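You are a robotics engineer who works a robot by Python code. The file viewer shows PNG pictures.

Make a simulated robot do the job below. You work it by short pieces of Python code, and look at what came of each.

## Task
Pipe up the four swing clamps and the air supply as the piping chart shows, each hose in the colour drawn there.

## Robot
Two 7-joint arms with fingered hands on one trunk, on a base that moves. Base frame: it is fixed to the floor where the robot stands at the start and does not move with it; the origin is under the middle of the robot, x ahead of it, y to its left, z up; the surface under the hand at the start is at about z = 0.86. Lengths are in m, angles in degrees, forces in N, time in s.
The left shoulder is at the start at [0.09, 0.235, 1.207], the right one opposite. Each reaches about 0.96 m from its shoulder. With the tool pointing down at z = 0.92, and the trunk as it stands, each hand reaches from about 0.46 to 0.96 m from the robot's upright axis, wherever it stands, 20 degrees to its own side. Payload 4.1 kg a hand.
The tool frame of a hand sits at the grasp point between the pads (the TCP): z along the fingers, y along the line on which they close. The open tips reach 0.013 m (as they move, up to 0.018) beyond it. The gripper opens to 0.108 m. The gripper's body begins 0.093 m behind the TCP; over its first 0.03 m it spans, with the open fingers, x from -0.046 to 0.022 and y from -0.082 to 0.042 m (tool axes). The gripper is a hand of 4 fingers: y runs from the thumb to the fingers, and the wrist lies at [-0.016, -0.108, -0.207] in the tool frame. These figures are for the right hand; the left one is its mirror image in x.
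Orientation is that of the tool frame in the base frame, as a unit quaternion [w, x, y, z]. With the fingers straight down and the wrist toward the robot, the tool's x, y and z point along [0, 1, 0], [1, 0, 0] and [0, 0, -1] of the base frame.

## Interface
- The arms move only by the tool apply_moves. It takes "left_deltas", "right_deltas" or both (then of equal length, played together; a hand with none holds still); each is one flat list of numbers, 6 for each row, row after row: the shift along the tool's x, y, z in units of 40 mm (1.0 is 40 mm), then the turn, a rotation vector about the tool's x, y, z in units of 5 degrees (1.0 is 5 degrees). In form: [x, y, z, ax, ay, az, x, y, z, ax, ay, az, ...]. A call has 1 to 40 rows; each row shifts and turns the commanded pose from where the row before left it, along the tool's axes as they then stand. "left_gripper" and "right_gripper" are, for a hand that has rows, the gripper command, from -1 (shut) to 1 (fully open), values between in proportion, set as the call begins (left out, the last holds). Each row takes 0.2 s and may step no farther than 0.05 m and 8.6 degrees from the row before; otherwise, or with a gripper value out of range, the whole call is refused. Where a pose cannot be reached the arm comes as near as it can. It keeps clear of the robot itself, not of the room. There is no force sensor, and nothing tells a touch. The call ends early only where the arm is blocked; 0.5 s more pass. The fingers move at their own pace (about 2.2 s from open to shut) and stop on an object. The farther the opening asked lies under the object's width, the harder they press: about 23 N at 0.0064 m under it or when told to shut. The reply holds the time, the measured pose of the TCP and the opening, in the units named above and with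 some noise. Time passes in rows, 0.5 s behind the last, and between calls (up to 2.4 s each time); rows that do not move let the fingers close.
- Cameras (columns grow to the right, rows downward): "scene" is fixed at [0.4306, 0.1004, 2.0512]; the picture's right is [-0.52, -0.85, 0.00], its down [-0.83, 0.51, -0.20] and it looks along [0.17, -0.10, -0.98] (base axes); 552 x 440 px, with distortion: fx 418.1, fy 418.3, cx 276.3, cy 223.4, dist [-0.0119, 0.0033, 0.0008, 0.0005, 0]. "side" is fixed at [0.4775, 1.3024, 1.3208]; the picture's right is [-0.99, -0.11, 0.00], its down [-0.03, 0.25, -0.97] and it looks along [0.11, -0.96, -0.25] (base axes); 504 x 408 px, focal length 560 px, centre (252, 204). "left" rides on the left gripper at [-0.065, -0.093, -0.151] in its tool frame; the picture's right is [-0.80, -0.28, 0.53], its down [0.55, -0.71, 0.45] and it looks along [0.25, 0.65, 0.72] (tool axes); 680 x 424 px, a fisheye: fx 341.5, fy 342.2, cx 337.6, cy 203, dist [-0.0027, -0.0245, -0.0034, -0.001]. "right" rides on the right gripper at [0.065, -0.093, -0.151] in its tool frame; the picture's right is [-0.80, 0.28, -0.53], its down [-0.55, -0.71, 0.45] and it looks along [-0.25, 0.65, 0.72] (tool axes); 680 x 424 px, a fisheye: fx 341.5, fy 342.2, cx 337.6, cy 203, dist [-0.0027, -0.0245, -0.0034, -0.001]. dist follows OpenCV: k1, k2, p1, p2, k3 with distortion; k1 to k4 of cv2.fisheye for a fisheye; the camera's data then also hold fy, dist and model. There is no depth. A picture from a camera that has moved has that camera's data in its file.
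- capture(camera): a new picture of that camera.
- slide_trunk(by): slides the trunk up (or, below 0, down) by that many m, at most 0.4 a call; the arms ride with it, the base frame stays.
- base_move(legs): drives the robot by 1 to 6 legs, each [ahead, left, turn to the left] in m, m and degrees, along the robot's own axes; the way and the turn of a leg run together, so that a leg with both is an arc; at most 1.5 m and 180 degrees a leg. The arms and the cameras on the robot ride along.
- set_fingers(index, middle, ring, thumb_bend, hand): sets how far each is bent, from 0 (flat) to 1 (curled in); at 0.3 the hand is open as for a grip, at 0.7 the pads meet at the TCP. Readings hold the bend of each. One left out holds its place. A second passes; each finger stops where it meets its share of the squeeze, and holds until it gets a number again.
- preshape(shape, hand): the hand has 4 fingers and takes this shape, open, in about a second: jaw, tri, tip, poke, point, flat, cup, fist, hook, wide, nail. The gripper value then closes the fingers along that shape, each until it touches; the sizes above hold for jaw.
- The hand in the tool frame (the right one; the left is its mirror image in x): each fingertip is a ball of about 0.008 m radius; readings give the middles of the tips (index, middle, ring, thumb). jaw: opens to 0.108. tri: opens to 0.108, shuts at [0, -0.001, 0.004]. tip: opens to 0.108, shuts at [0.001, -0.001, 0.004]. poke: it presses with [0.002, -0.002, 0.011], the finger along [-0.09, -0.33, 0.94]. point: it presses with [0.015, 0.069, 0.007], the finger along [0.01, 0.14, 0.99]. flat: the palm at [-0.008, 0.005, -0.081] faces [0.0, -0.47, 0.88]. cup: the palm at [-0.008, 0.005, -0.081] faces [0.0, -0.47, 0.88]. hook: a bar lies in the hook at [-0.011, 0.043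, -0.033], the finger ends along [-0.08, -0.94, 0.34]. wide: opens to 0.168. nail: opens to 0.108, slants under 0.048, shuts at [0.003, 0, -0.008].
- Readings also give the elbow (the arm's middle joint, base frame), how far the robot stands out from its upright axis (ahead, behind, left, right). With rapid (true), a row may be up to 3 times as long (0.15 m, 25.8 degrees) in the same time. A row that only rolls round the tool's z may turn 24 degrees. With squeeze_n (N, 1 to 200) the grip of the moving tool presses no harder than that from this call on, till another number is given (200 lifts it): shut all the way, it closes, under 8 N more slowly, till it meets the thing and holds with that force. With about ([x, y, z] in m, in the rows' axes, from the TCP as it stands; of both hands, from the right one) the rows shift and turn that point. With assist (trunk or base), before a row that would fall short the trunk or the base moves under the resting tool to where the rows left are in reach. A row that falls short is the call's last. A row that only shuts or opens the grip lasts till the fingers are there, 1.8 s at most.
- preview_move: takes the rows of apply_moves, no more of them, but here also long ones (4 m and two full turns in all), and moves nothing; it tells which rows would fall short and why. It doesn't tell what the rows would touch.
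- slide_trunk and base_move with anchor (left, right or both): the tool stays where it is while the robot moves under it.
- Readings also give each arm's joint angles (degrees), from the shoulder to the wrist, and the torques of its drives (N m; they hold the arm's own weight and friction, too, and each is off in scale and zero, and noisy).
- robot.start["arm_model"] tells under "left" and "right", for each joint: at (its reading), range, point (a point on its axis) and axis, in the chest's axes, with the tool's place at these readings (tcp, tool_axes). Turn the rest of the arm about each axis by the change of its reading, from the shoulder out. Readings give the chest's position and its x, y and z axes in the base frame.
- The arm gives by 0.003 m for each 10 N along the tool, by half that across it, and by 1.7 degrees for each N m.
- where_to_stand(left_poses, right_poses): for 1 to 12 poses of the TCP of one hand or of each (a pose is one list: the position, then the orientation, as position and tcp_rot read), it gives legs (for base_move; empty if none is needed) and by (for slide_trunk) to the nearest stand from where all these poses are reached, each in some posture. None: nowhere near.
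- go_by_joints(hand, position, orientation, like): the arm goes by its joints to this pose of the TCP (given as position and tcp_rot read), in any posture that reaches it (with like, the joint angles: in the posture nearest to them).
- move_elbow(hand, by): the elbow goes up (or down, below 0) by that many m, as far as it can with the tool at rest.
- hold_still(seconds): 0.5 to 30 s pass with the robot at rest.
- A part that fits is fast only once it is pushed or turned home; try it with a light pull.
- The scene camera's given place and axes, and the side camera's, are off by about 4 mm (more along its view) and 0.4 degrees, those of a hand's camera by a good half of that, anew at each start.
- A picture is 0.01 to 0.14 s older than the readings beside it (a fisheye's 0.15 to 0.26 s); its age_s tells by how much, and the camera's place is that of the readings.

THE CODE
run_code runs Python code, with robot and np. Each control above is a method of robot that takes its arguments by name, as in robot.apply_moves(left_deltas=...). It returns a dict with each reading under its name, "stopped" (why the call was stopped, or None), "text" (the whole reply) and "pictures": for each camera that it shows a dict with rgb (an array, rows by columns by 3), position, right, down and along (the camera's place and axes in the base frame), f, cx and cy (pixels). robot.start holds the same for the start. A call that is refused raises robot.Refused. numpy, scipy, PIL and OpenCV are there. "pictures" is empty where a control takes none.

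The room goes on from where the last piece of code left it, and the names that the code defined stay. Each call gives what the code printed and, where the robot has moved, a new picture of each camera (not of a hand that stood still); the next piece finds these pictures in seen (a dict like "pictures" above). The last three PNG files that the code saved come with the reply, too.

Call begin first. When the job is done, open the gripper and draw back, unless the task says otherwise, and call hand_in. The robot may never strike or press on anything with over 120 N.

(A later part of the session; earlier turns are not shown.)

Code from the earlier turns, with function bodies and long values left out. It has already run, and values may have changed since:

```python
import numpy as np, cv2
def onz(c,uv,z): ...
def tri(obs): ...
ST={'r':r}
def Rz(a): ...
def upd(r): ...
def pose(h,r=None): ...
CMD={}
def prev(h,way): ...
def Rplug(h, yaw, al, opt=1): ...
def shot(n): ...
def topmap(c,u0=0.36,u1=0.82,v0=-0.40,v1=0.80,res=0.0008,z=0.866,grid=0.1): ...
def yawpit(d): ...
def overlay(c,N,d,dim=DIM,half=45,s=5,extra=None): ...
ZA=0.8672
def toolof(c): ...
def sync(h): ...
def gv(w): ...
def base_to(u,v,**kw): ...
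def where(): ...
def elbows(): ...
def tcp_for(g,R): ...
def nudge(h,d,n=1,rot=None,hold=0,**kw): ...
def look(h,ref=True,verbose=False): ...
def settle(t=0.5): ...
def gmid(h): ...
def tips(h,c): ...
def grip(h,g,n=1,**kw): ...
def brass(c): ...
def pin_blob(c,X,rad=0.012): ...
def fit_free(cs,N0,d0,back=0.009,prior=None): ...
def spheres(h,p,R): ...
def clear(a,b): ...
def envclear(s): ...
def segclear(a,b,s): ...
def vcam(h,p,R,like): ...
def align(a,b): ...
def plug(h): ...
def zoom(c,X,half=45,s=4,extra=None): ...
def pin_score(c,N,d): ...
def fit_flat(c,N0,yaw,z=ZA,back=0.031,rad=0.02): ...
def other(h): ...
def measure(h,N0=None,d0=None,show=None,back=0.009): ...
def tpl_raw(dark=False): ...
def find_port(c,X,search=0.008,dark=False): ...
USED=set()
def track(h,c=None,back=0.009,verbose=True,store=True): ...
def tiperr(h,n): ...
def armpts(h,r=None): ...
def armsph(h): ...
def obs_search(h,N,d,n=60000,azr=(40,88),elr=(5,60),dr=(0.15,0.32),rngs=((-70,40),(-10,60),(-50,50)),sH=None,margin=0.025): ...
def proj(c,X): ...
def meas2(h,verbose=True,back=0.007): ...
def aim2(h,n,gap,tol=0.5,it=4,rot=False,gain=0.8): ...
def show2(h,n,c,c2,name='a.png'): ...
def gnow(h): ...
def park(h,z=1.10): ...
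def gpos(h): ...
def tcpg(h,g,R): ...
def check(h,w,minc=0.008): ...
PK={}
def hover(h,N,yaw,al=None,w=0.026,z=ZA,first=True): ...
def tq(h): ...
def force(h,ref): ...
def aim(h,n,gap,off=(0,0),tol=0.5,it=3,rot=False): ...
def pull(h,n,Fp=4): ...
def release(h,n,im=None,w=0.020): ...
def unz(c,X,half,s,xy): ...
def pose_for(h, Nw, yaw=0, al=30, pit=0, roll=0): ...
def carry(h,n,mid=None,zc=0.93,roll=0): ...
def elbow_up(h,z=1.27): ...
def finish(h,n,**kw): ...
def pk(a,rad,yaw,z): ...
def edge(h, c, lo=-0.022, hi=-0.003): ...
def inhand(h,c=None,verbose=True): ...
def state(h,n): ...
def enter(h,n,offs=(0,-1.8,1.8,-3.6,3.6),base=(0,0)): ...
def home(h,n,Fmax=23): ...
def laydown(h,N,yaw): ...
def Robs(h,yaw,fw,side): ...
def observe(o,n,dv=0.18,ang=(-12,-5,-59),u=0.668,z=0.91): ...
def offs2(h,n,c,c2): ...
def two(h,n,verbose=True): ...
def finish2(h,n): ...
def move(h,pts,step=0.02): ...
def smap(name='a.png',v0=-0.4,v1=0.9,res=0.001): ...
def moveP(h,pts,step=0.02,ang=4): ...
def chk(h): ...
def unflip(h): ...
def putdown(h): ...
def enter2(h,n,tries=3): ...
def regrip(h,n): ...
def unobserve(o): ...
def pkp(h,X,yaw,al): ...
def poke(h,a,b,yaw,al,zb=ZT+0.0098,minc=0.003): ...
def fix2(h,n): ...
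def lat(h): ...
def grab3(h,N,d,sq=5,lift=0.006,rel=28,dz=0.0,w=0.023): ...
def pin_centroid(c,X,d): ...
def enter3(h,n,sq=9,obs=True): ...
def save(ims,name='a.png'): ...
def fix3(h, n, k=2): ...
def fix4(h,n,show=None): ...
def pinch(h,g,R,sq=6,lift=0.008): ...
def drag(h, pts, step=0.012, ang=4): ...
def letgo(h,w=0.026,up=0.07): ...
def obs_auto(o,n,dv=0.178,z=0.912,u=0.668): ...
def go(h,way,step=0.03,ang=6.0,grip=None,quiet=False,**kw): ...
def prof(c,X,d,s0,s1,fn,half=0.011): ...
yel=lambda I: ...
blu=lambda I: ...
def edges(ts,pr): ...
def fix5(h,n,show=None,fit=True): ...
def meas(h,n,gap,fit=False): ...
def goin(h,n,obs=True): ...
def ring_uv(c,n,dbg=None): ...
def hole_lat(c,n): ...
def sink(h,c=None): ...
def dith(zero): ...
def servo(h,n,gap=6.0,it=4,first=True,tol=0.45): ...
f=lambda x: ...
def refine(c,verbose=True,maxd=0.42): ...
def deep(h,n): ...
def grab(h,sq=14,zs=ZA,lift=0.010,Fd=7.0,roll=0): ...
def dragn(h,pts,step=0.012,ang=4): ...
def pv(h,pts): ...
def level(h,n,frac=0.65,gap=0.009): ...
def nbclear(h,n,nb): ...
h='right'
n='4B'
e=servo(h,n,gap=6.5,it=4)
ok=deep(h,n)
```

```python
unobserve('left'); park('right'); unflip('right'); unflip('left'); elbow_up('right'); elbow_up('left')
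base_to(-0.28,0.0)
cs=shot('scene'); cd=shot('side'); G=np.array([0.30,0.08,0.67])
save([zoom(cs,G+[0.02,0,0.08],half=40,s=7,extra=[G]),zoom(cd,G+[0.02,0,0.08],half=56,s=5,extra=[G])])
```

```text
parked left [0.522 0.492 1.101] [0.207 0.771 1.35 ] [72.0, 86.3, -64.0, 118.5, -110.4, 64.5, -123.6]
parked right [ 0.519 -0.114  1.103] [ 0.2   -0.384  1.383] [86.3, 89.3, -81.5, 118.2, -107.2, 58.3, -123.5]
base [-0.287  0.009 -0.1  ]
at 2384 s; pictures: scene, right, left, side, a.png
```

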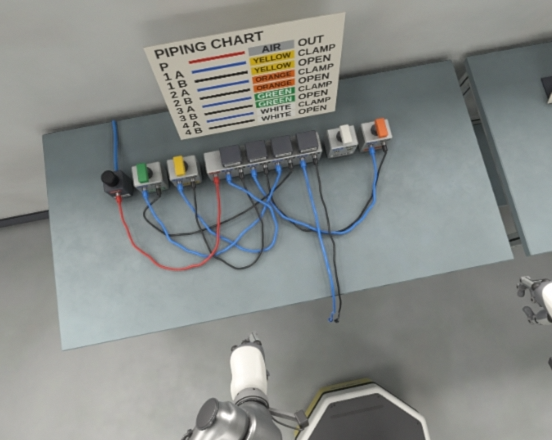

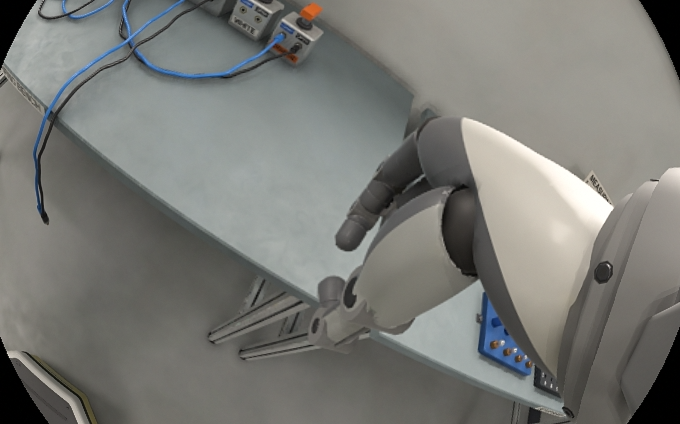

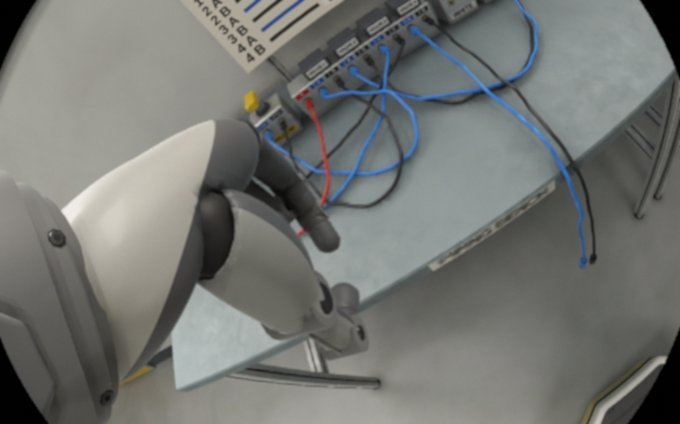

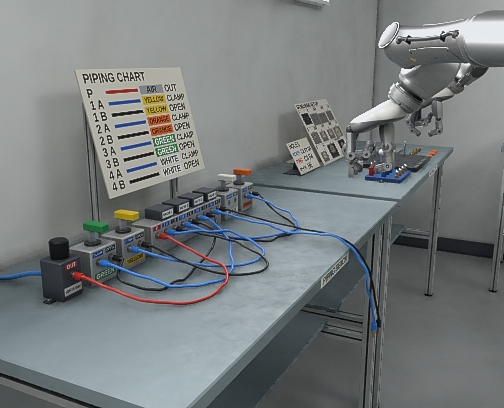

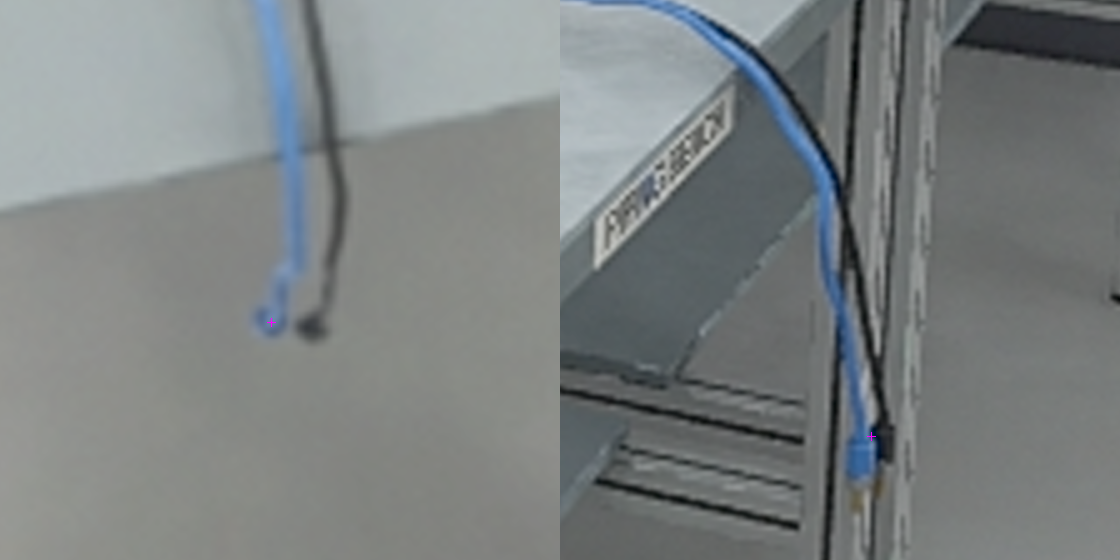

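```python
X0=G+[0.02,0,0.08]
Gk,e=tri([(cs,unz(cs,X0,40,7,(312,327))),(cd,unz(cd,X0,56,5,(882-560,443)))]); print(Gk,e)
Gb,e=tri([(cs,unz(cs,X0,40,7,(270,321))),(cd,unz(cd,X0,56,5,(860-560,460)))]); print(Gb,e)
look('left',False); p,R=CMD['left']; w=[(p+[-0.03,0.12,0.15],R)]; print(prev('left',w)[:100])
go('left',w,step=0.04,quiet=True)
h='right'; look(h,False); p,R=CMD[h]; go(h,[(np.array([0.24,-0.10,1.05]),R)],step=0.04,quiet=True)
r=upd(robot.slide_trunk(by=-0.20)); settle(); sync('left'); sync('right'); print(r['stopped'],r['chest position'],pose('left')[0],pose('right')[0],ST['r'][h+'_joint angles'])
for yaw,al in [(75,60),(75,50),(90,60),(60,60)]:
    R=Rplug(h,yaw,al); w=[(tcpg(h,Gk-R[:,2]*0.07,R),R),(tcpg(h,Gk,R),R)]; print(yaw,al,prev(h,w).split('\n')[0][:200],envclear(spheres(h,*w[1]))[2:].min())
```

```text
[0.2958 0.0613 0.6585] [array([-0.4, -0.7]), array([1., 0.])]
[0.3022 0.0795 0.6557] [array([-0.4, -0.7]), array([1.1, 0. ])]
every row is in reach
left fingertips at the last pose, as now bent (base frame): [[0.396, 0.306, 1.
None [-0.2621, 0.1062, 1.06] [0.2462 0.4264 1.0533] [ 0.2422 -0.0999  0.8524] [89.8, 57.7, -80.8, 124.3, -121.0, 78.6, -88.7]
75 60 every row is in reach 0.03621063753872013
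75 50 every row is in reach 0.03514232093993443
90 60 every row is in reach 0.02418109525635871
60 60 right hand would fall short: row 2, 3, 4 (row 2: joint 5 at its end (1 is at the shoulder); short by 0.003 m and 1.0 degrees; another posture of the arm reaches the last pose; with assist the robot lo 0.045592637988238774
at 2391 s; pictures: scene, right, left, side
```

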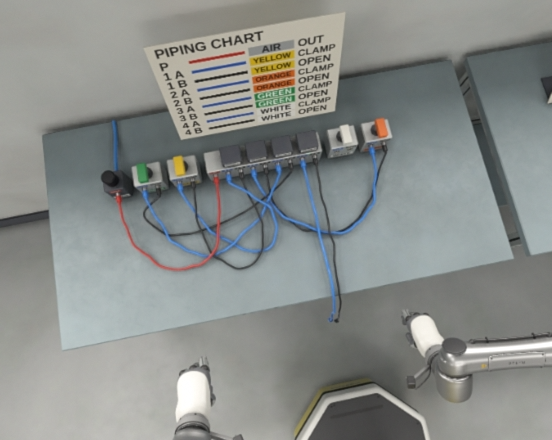

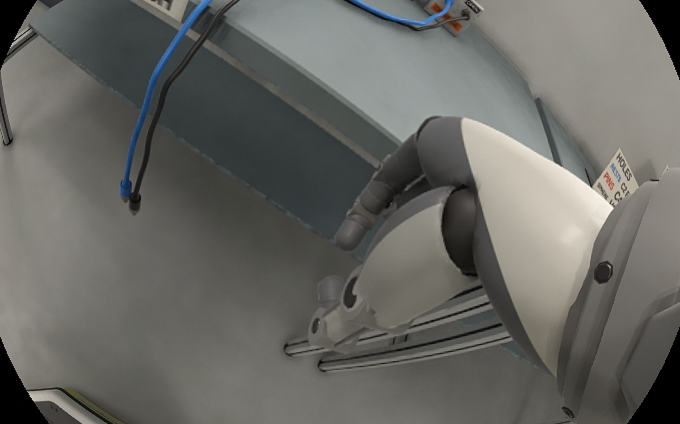

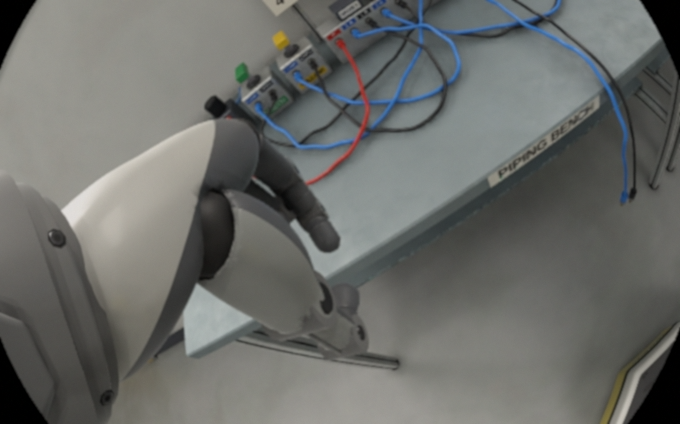

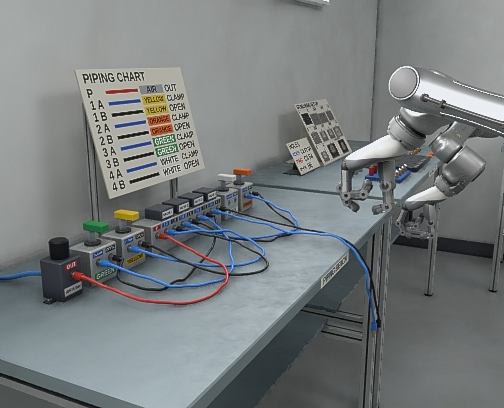

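```python
def twoviews(h,Gk,yaw=80,al=60):
    R=Rplug(h,yaw,al); p=tcpg(h,Gk-R[:,2]*0.06,R)
    go(h,[(p+[-0.03,-0.02,0.04],R),(p+[-0.085,0.025,-0.05],Rz(-8)@R)],step=0.025,quiet=True,grip=gv(0.026)); upd(robot.hold_still(seconds=1)); c2=look(h,False); print(ST['r'][h+'_joint angles'])
    go(h,[(p+[0.0,-0.01,-0.05],R),(p+[0.035,0.0,-0.05],Rz(10)@R)],step=0.02,quiet=True); settle(); c3=look(h,False); print(ST['r'][h+'_joint angles'],elbows()[h])
    return c2,c3
R=Rplug(h,90,60); p=tcpg(h,Gk-R[:,2]*0.06,R); print(envclear(spheres(h,p+[0.025,0,-0.05],R))[2:].min())
c2,c3=twoviews(h,Gk)
X0=Gk+[0,0,-0.008]; save([zoom(c,X0,half=50,s=5,extra=[Gk]) for c in (c2,c3)])
```

```text
-0.0008189047436413105
[-5.2, 13.3, -25.6, 111.0, -164.0, 34.0, -115.4]
[30.5, 36.1, -53.3, 81.7, -103.0, 11.1, -140.8] [ 0.    -0.416  0.798]
at 2398 s; pictures: scene, right, side, a.png
```

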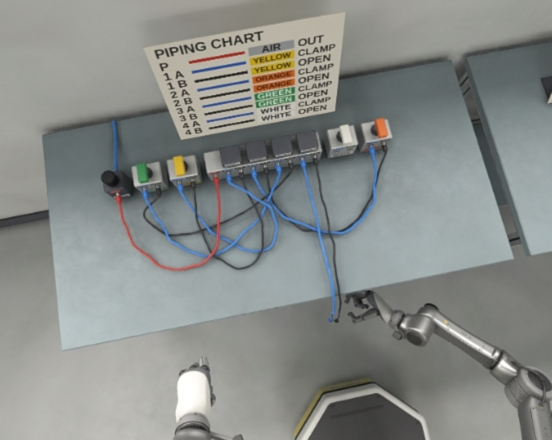

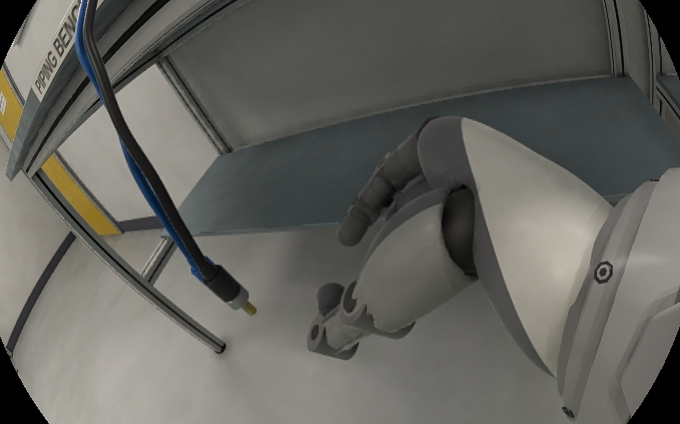

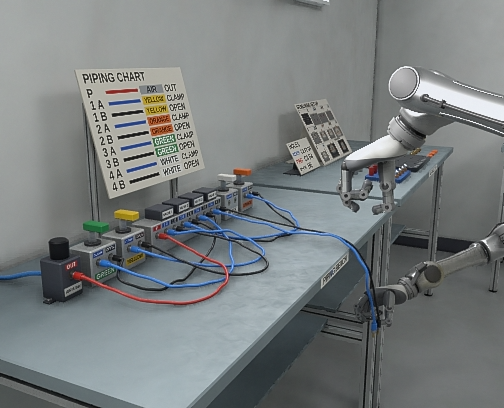

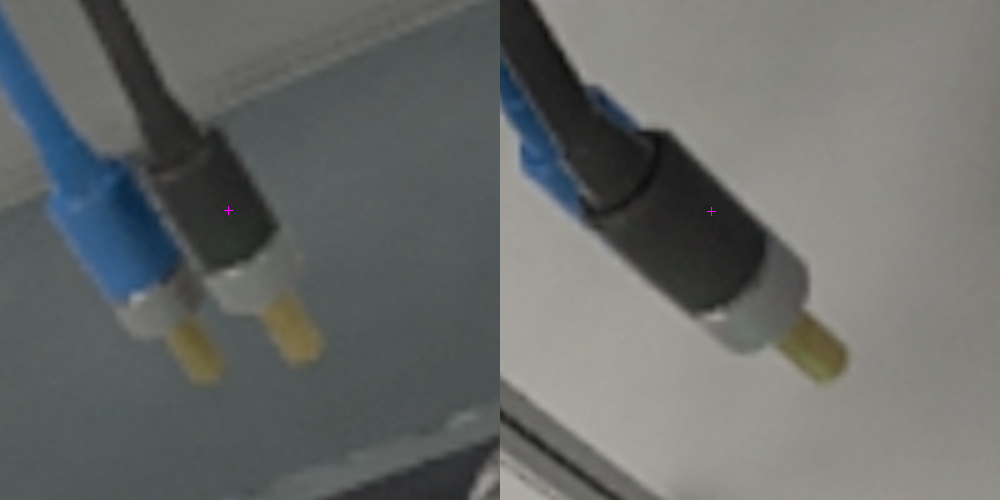

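```python
def airfit(c2,c3,X0,r2,r3,t2,t3):
    rear,e=tri([(c2,unz(c2,X0,50,5,r2)),(c3,unz(c3,X0,50,5,r3))]); print(rear,e)
    tp,e=tri([(c2,unz(c2,X0,50,5,t2)),(c3,unz(c3,X0,50,5,t3))]); print(tp,e,np.linalg.norm(tp-rear))
    d=(tp-rear)/np.linalg.norm(tp-rear); return rear+d*0.0255,d,rear+d*0.009
def airapp(h,N,d,G,yaw=78,al=60,out=0.0028):
    R=Rplug(h,yaw,al)
    go(h,[(tcpg(h,G-R[:,2]*0.045,R),R),(tcpg(h,G-R[:,2]*0.018,R),R)],step=0.015,quiet=True,grip=gv(0.026)); settle(); c4=look(h,False)
    g=G-R[:,2]*out
    go(h,[(tcpg(h,g,R),R)],step=0.008,quiet=True); settle(); c5=look(h,False); e=gpos(h)-g; print((R.T@e*1000).round(1))
    if np.abs(e).max()>0.001: nudge(h,-e*0.6); settle(); c5=look(h,False); print((R.T@(gpos(h)-g)*1000).round(1))
    save([overlay(c,N,d,half=60,s=4,extra=tips(h,c)) for c in (c4,c5)]); print(gpos(h),ST['r'][h+'_joint angles'])
N,d,G=airfit(c2,c3,X0,(180,155),(120,175),(305,352),(328,365)); print(G,d)
airapp(h,N,d,G)
```

```text
[0.2913 0.0614 0.6715] [array([0.1, 0.1]), array([-0.1, -0.1])]
[0.2912 0.061  0.6333] [array([0.4, 0.3]), array([-0.5, -0.4])] 0.038252364471475814
[0.2913 0.0613 0.6625] [-0.0031 -0.0088 -1.    ]
[ 0.6 -0.  -0.6]
[0.2907 0.0587 0.6647] [13.4, 17.5, -28.5, 99.2, -154.5, 35.2, -112.5]
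at 2401 s; pictures: scene, right, side, a.png
```

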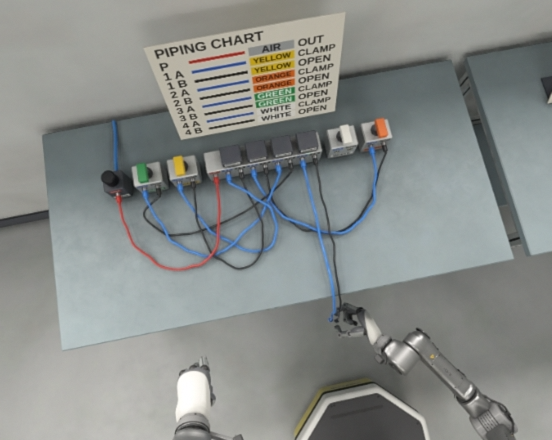

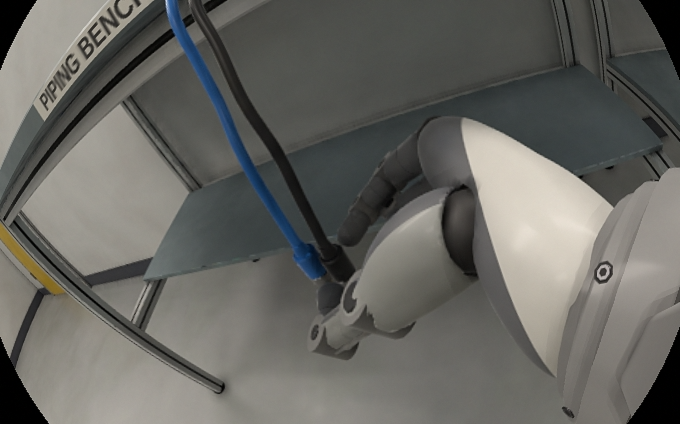

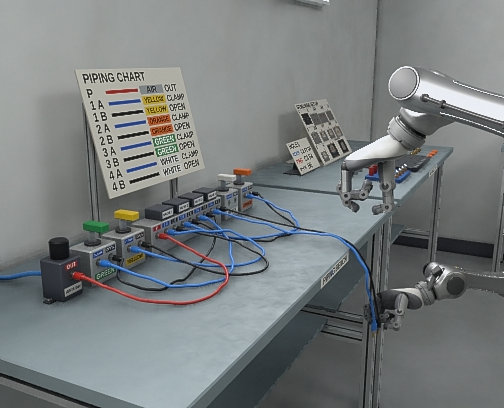

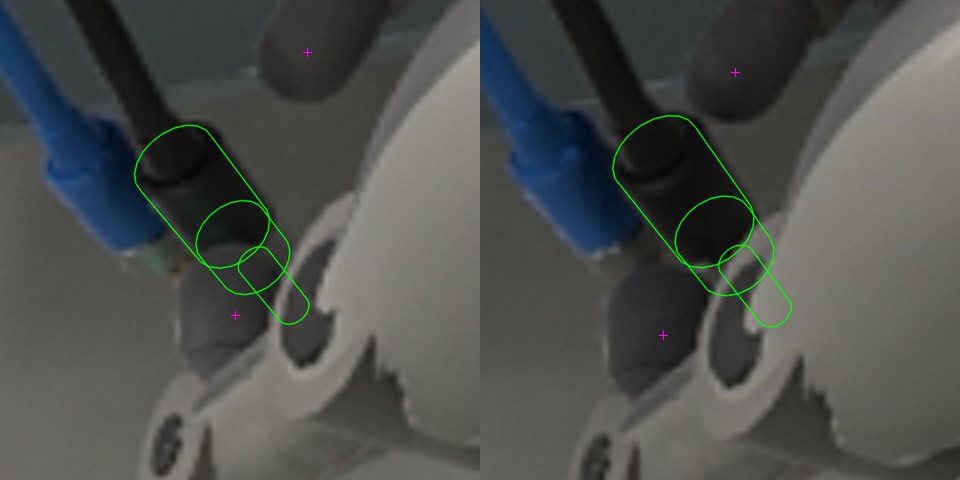

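```python
r=grip(h,-1,3,squeeze_n=7); settle(); c6=look(h,False); print(ST['r'][h+'_grip_width'],ST['r'][h+'_fingertips'])
p,R=CMD[h]; go(h,[(p+[-0.015,-0.03,0.02],R)],step=0.01,quiet=True); settle(); c7=look(h,False); print(ST['r'][h+'_grip_width'])
save([zoom(c,toolof(c)[0],half=60,s=4,extra=tips(h,c)) for c in (c6,c7)])
```

```text
0.0093 [[0.0017, 0.0119, -0.0083], [-0.0086, -0.0031, -0.0632], [-0.0267, -0.0057, -0.0699], [0.0014, -0.0131, -0.0094]]
0.0098
at 2405 s; pictures: scene, right, side, a.png
```

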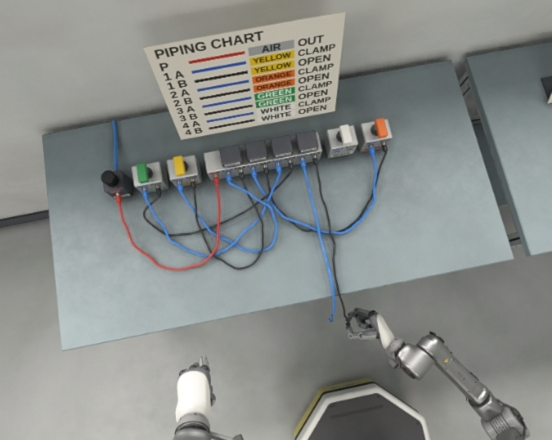

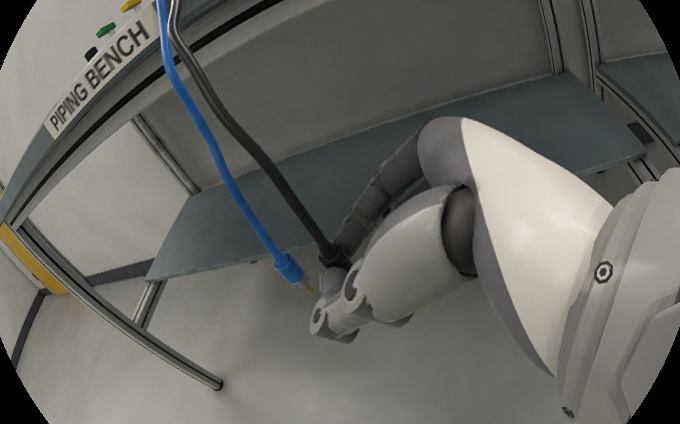

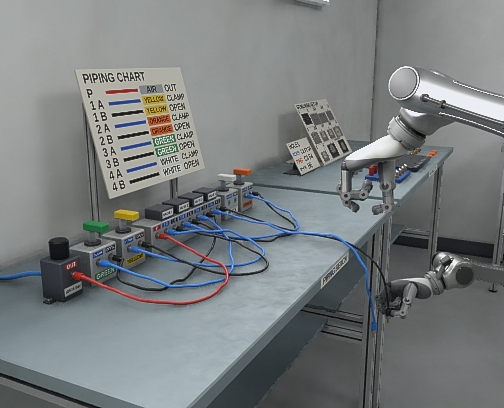

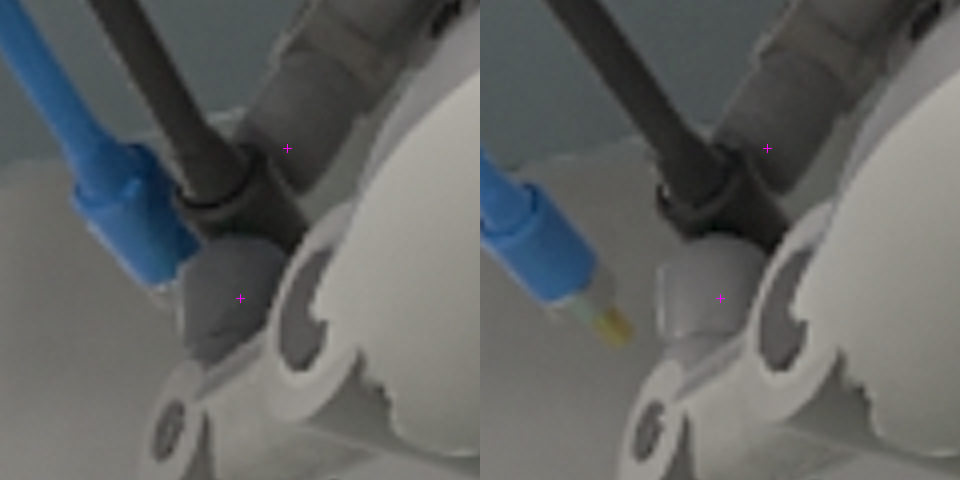

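```python
c=dragn(h,[[0.25,-0.02,0.72,75,42],[0.235,-0.05,0.76,70,25]])
r=upd(robot.slide_trunk(by=0.20)); settle(); sync('left'); sync('right'); print(r['stopped'],r['chest position'])
c=dragn(h,[[0.26,-0.16,0.97,70,10]])
look('left',False); p,R=CMD['left']; go('left',[(p+[0.03,-0.06,-0.13],R)],step=0.04,quiet=True)
base_to(-0.11,-0.18); c=look(h); print(gpos(h),ST['r'][h+'_grip_width'])
save([zoom(c,toolof(c)[0],half=60,s=4,extra=tips(h,c))])
```

```text
at [ 0.234 -0.05   0.76 ] w 0.0097 None [-0.011 -0.379  0.768] [26.5, 27.7, -27.7, 129.8, -164.0, 98.0, -103.2]
None [-0.262, 0.1065, 1.2603]
at [ 0.259 -0.16   0.971] w 0.0085 None [ 0.029 -0.481  1.088] [38.7, 48.7, -34.6, 125.2, -147.1, 97.8, -100.2]
base [-0.106 -0.186  0.   ]
[ 0.441  -0.3491  0.9705] 0.0086
at 2422 s; pictures: scene, right, left, side, a.png
```

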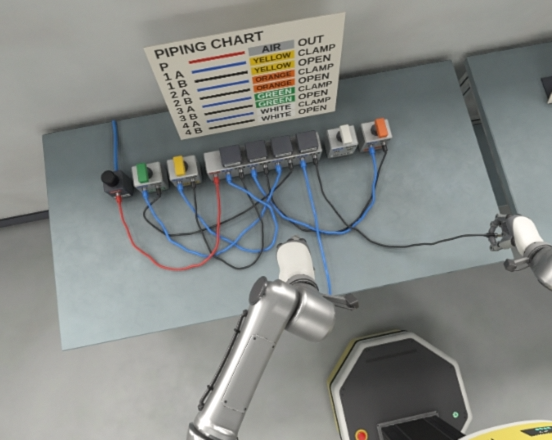

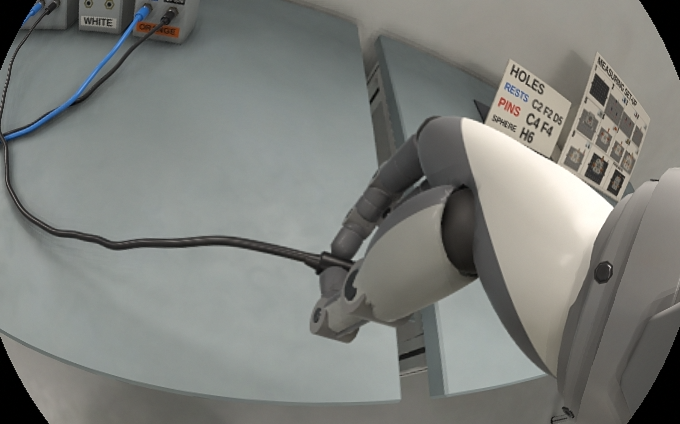

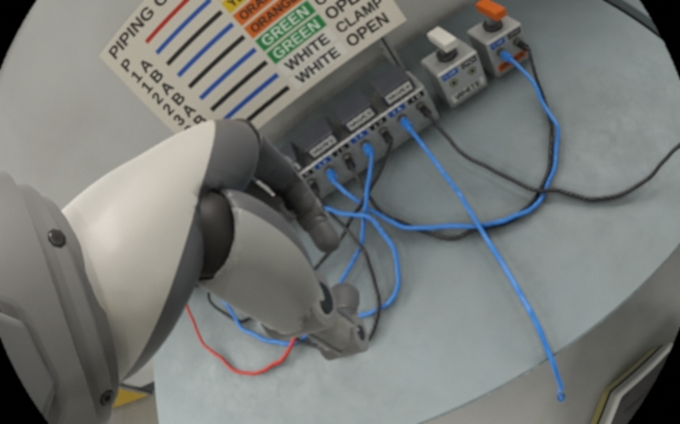

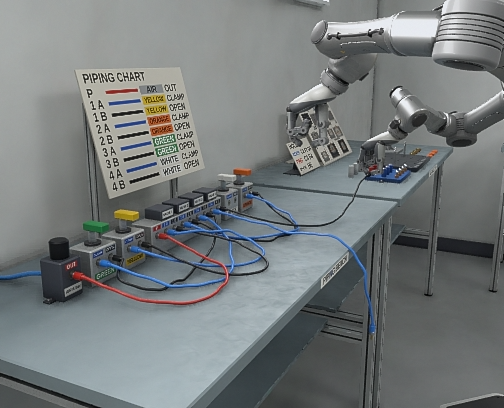

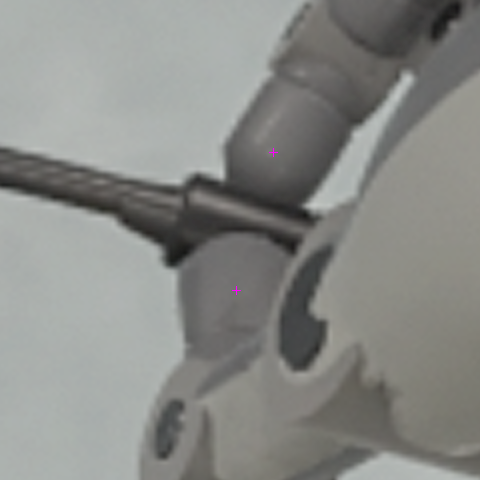

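```python
elbow_up(h,1.25)
c=dragn(h,[[0.50,-0.365,0.94,85,10],[0.56,-0.355,0.895,100,10]]); c=look(h); p,R=CMD[h]; ref=tq(h)
im=[zoom(c,toolof(c)[0],half=80,s=3)]
go(h,[(p+[0,0,0.874-gpos(h)[2]],R)],step=0.004,quiet=True); settle(); c=look(h); print(gpos(h),force(h,ref).round(1),ST['r'][h+'_grip_width'])
im+=[zoom(c,toolof(c)[0],half=80,s=3)]
grip(h,gv(0.028),2); settle(); look(h); p,R=CMD[h]
go(h,[(p+[0,0,0.02],R),(p+[0,-0.0,0.10],R)],step=0.012,quiet=True); settle(); c=look(h)
save(im+[zoom(c,[0.56,-0.36,ZA],half=80,s=3)])
```

```text
elbow [ 0.263 -0.681  1.239] [66.1, 61.1, -70.3, 124.4, -137.3, 81.9, -75.6]
at [ 0.559 -0.355  0.894] w 0.0077 None [ 0.271 -0.667  1.218] [65.0, 57.8, -78.7, 91.1, -121.6, 38.6, -124.7]
[ 0.5596 -0.3547  0.8758] [ 0.1  0.1 -0. ] 0.0079
at 2435 s; pictures: scene, right, side, a.png
```

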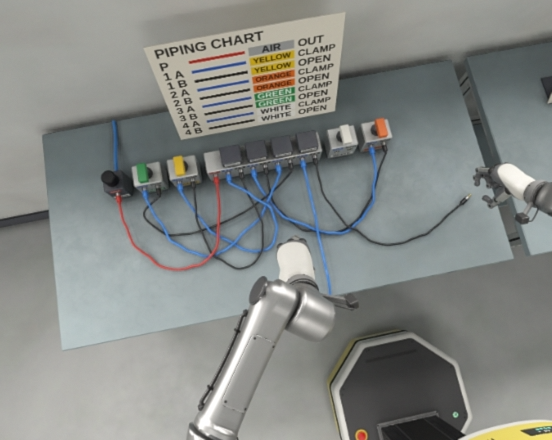

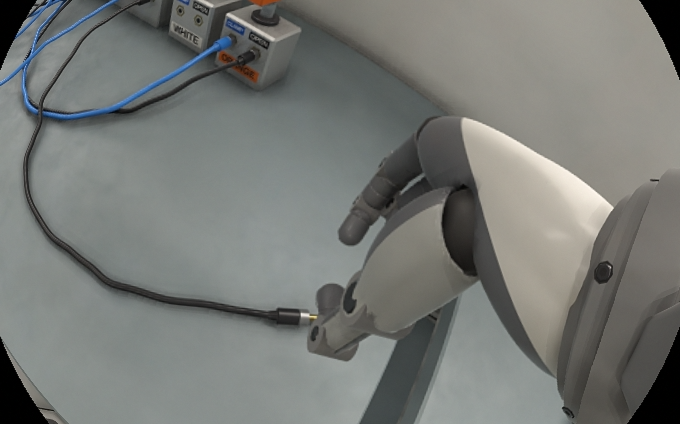

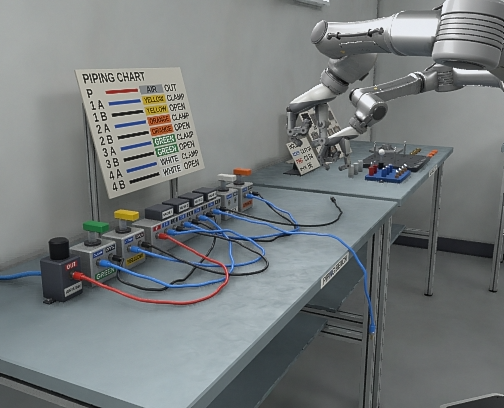

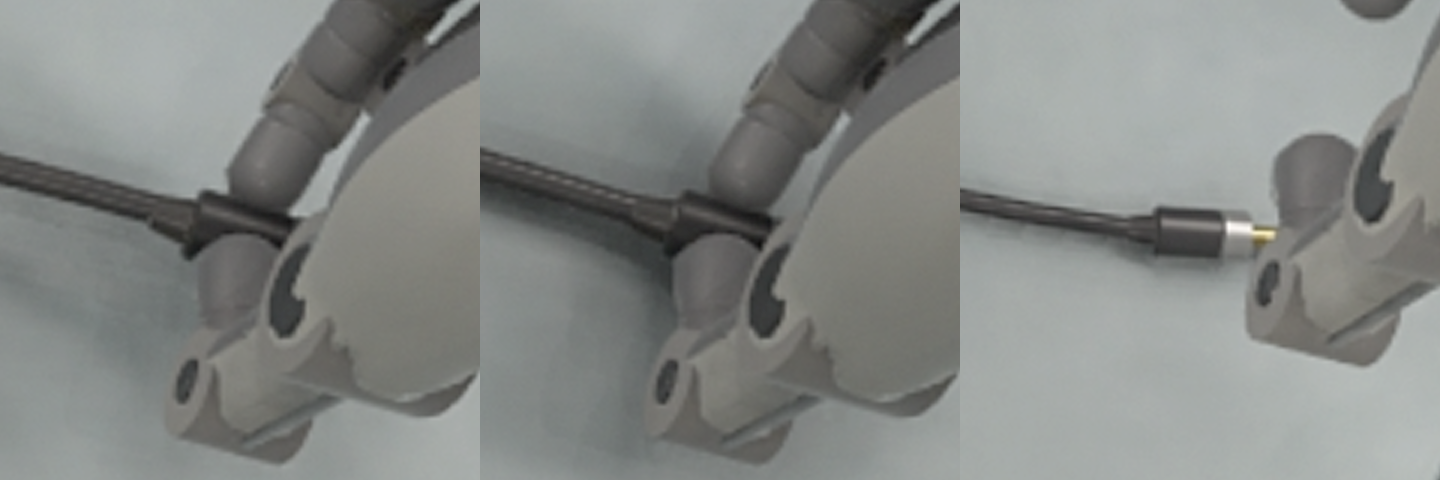

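```python
A_=onz(c,unz(c,[0.56,-0.36,ZA],80,3,(1252-960,234)),ZA)[0]; B_=onz(c,unz(c,[0.56,-0.36,ZA],80,3,(1156-960,230)),ZA)[0]; yw=yawpit((A_-B_)/np.linalg.norm(A_-B_))[0]; print(A_,yw)
park('right'); look('right',False); p,R=CMD['right']; go('right',[(p+[-0.05,-0.14,0.04],R)],step=0.04,quiet=True,grip=gv(0.022)); unflip('right'); elbow_up('right')
base_to(-0.04,-0.185)
h='left'; hover(h,A_[:2],yw,al=30,w=0.021)
```

```text
[ 0.5704 -0.3705  0.8672] -56.17233022410507
parked right [ 0.452 -0.489  1.101] [ 0.136 -0.759  1.365] [80.0, 89.0, -74.2, 118.6, -108.1, 60.8, -123.9]
base [-0.04  -0.183  0.2  ]
far fit [ 0.5688 -0.3694  0.8672] -56.2 0.54
near fit [ 0.5676 -0.3694  0.8672] -51.4 0.57 elbow [ 0.415 -0.007  1.166] [76.3, 8.8, -84.6, 82.9, -151.5, 82.0, -37.6]
at 2448 s; pictures: scene, right, left, side, a.png
```

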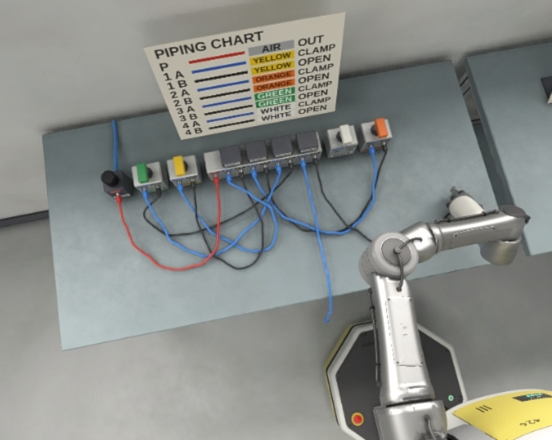

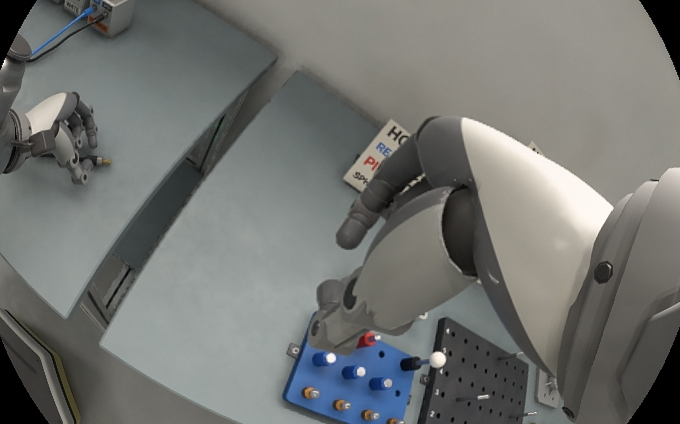

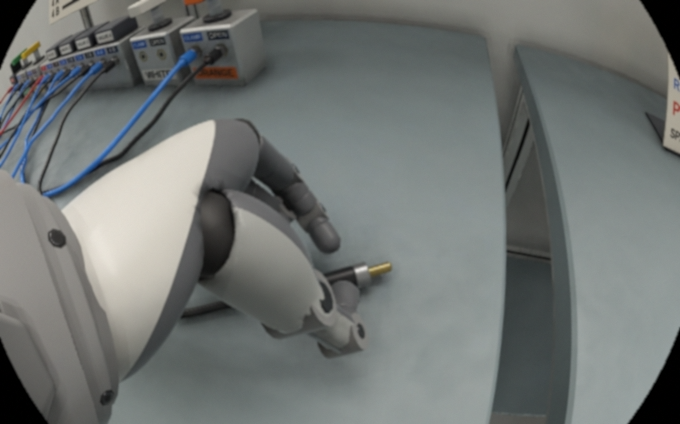

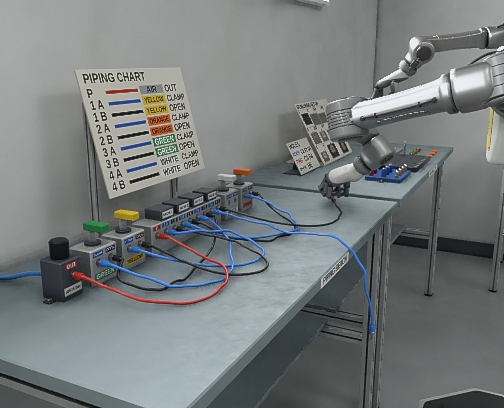

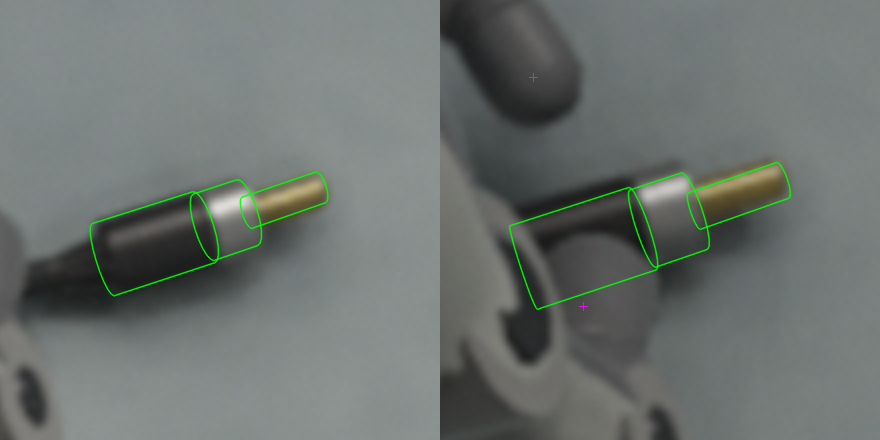

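```python
PK[h]=(np.array([0.5686,-0.3694,ZA]),-55.5,30)
q=grab(h,sq=14); s,_=sink(h); n='WO'
if q>0.45 and s>-5.8:
    carry(h,n,mid=[[0.64,-0.33,0.925,-40],[0.685,-0.2,0.945,-20],[0.695,-0.09,0.945,-5]],zc=0.93,roll=25); sink(h); print(nbclear(h,n,'OC'))
```

```text
down [-0.9 -0.6  1.4] F [ 0.3  0.5 -7.9]
shut w 0.0128 [-2.8 -0.9  0.7]
inhand ahead,y,up mm [19.7 -2.1 -0.3] yaw,pit [1.9 0.1] iou 0.62 w 0.011 edge [-8.2  0.7]
  sink -6.8 mm, w 0.0110, tips [[-3.2, 12.8, -9.7], [-1.0, -13.4, -9.3]] iou 0.59
  sink -6.7 mm, w 0.0110, tips [[-3.2, 12.8, -9.7], [-1.0, -13.4, -9.3]] iou 0.62
at 2455 s; pictures: scene, left, side, b.png
```

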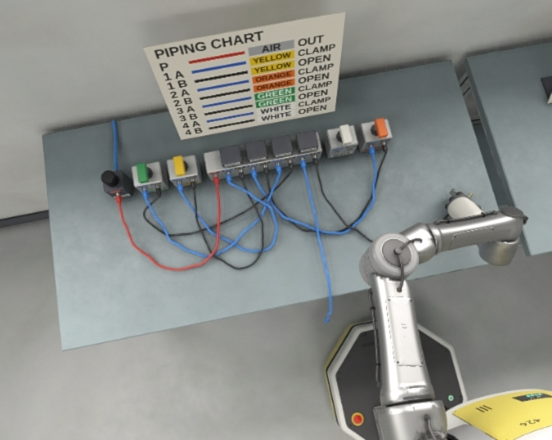

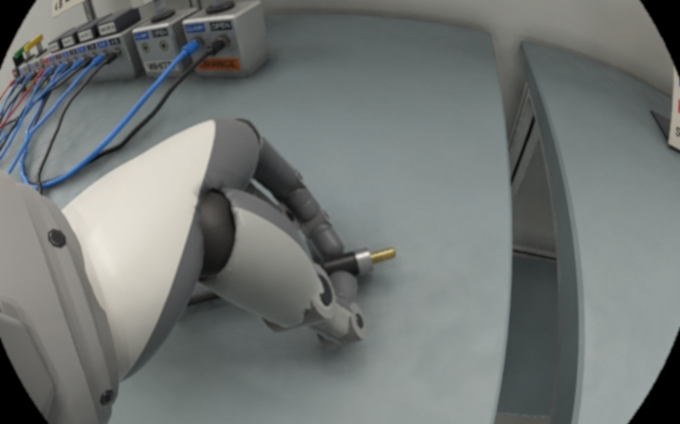

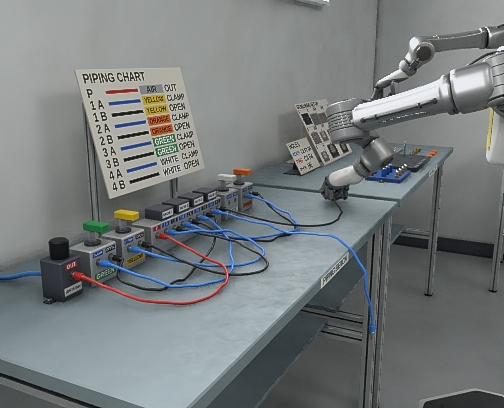

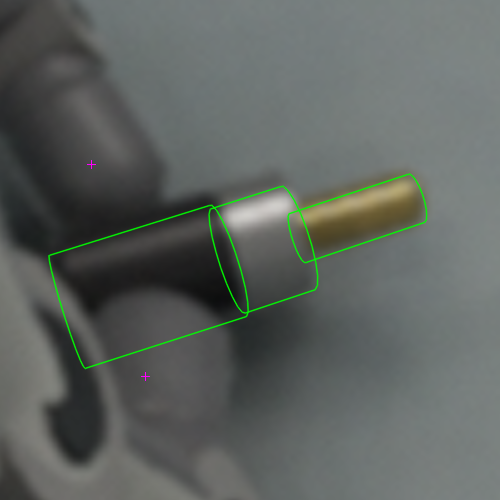

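```python
carry(h,n,mid=[[0.64,-0.33,0.92,-40],[0.685,-0.2,0.94,-20],[0.695,-0.09,0.94,-5]],zc=0.93,roll=25); sink(h); print(nbclear(h,n,'OC'))
```

```text
left ['WC', 'WO'] shift mm [ 0.1  0.  -0. ] deg [0.01 0.01 0.03] res 0.11
inhand ahead,y,up mm [19.6 -0.6 -0.1] yaw,pit [7.2 0.6] iou 0.76 w 0.0107 edge [-9.   0.8]
tip [-10.3   1.7  -1.1] [0.395 0.177 1.169] [67.0, 34.3, -65.6, 70.1, -133.6, 78.9, -25.4]
  sink -4.6 mm, w 0.0107, tips [[-3.2, 12.8, -9.7], [-2.5, -12.5, -9.5]] iou 0.73
0.0183
at 2461 s; pictures: scene, left, side, c.png
```

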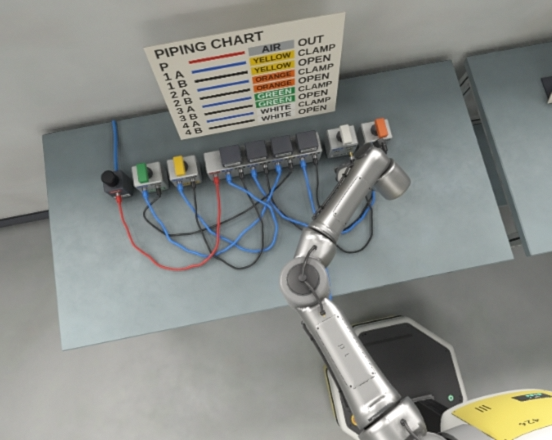

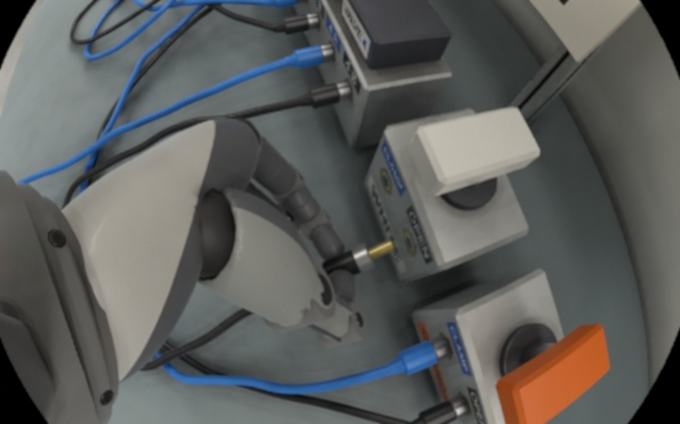

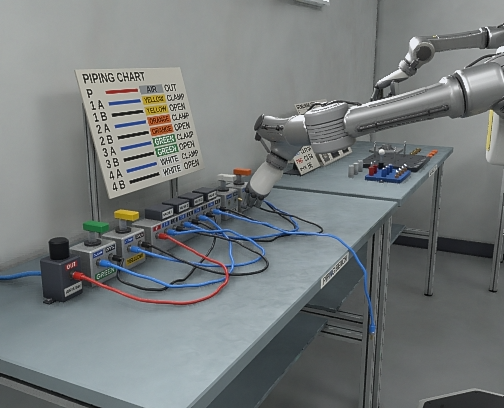

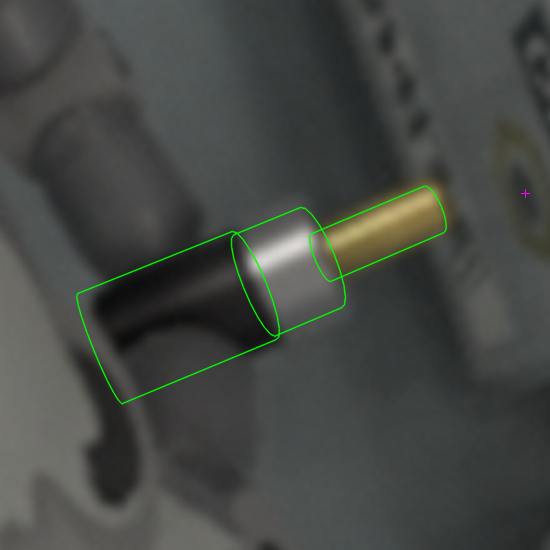

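```python
elbow_up(h,1.25)
aim(h,n,0.011,rot=False,it=1); obs_auto(other(h),n,z=0.925,u=0.66,dv=0.17); fix2(h,n); e=servo(h,n,gap=8,it=2); print(e,np.round(yawpit(plug(h)[1]),1))
```

```text
elbow [0.419 0.154 1.252] [81.9, 35.2, -93.7, 67.9, -114.7, 64.8, -16.1]
  aim 1 [-11.3   1.6   0.2] [ 4.7 -1.7]
observer (-12, -5, -59) 0.127 [ 0.298 -0.574  1.026] [39.0, 31.8, -36.2, 64.8, -78.2, 43.0, -171.4]
inhand ahead,y,up mm [19.8 -1.7 -0.2] yaw,pit [6.5 0.5] iou 0.71 w 0.0074 edge [-9.   0.8]
 fix2 along ray mm -3.6 two [0.1 4.7] q 0.71 0.4
 fix2 along ray mm -0.3 two [0.  4.8] q 0.71 0.4
 fix5 tip [-11.1   1.    6.1] dir [ 6.  10.7] prof [ 0.4 -0.3] 6.6/0.46 7.2/0.38 w 0.0074
   hole [(0.1, 0.35), (-0.1, 0.67)] e [-3.1  1.1  6.2] lat [-1.69  5.96]
  sink -7.4 mm, w 0.0074, tips [[-3.1, 11.2, -7.4], [-0.5, -12.4, -8.9]] iou 0.68
LOW IN PINCH
9 [ 6.  10.7]
at 2470 s; pictures: scene, right, left, side, e.png
```

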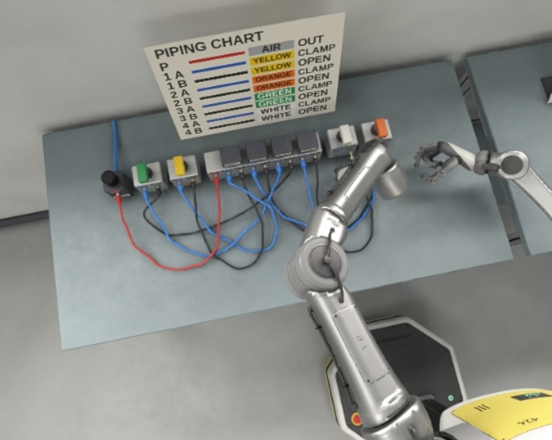

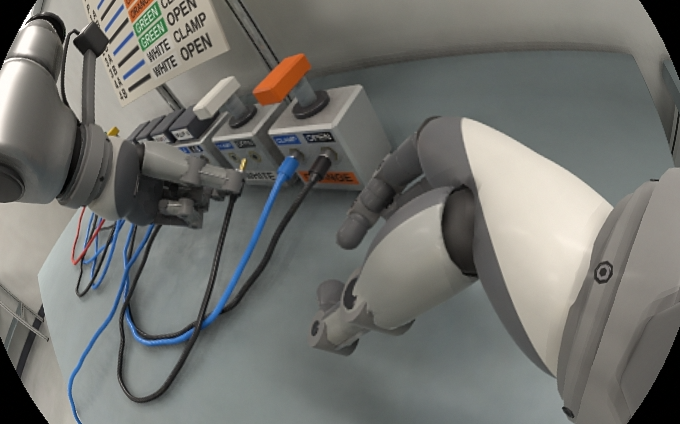

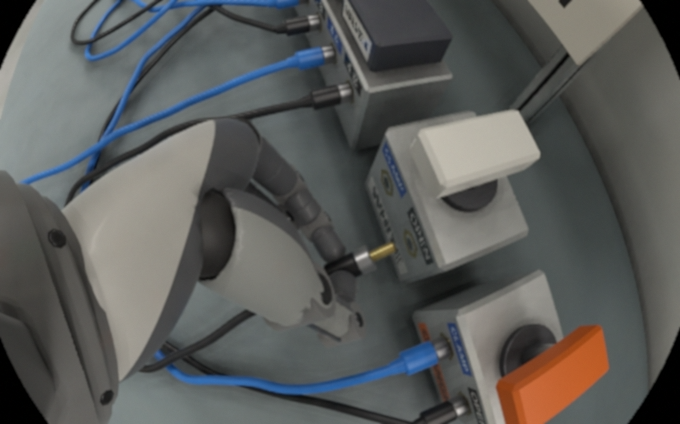

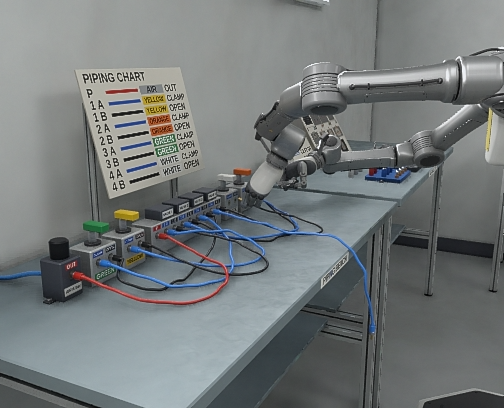

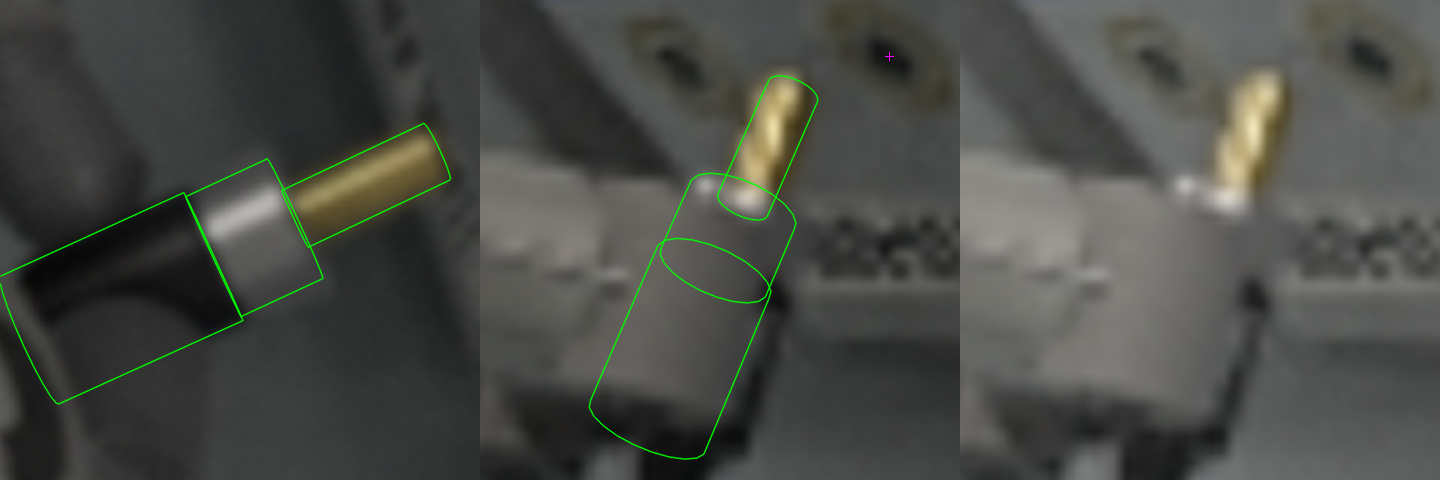

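```python
look(h); drag(h,[[0.70,-0.045,0.905,-5,30],[0.675,-0.03,0.88,-12,30]],step=0.01); letgo(h,w=0.023,up=0.05)
c=look(h); c2=look('right')
save([topmap(c,0.58,0.78,-0.16,0.10,0.0005,z=0.867,grid=0.05),topmap(c2,0.58,0.78,-0.16,0.10,0.0005,z=0.867,grid=0.05)],'b.png')
```

```text
dragged [ 0.675 -0.03   0.88 ] w 0.0065 None [0.43  0.12  1.263]
at 2479 s; pictures: scene, left, side, b.png
```

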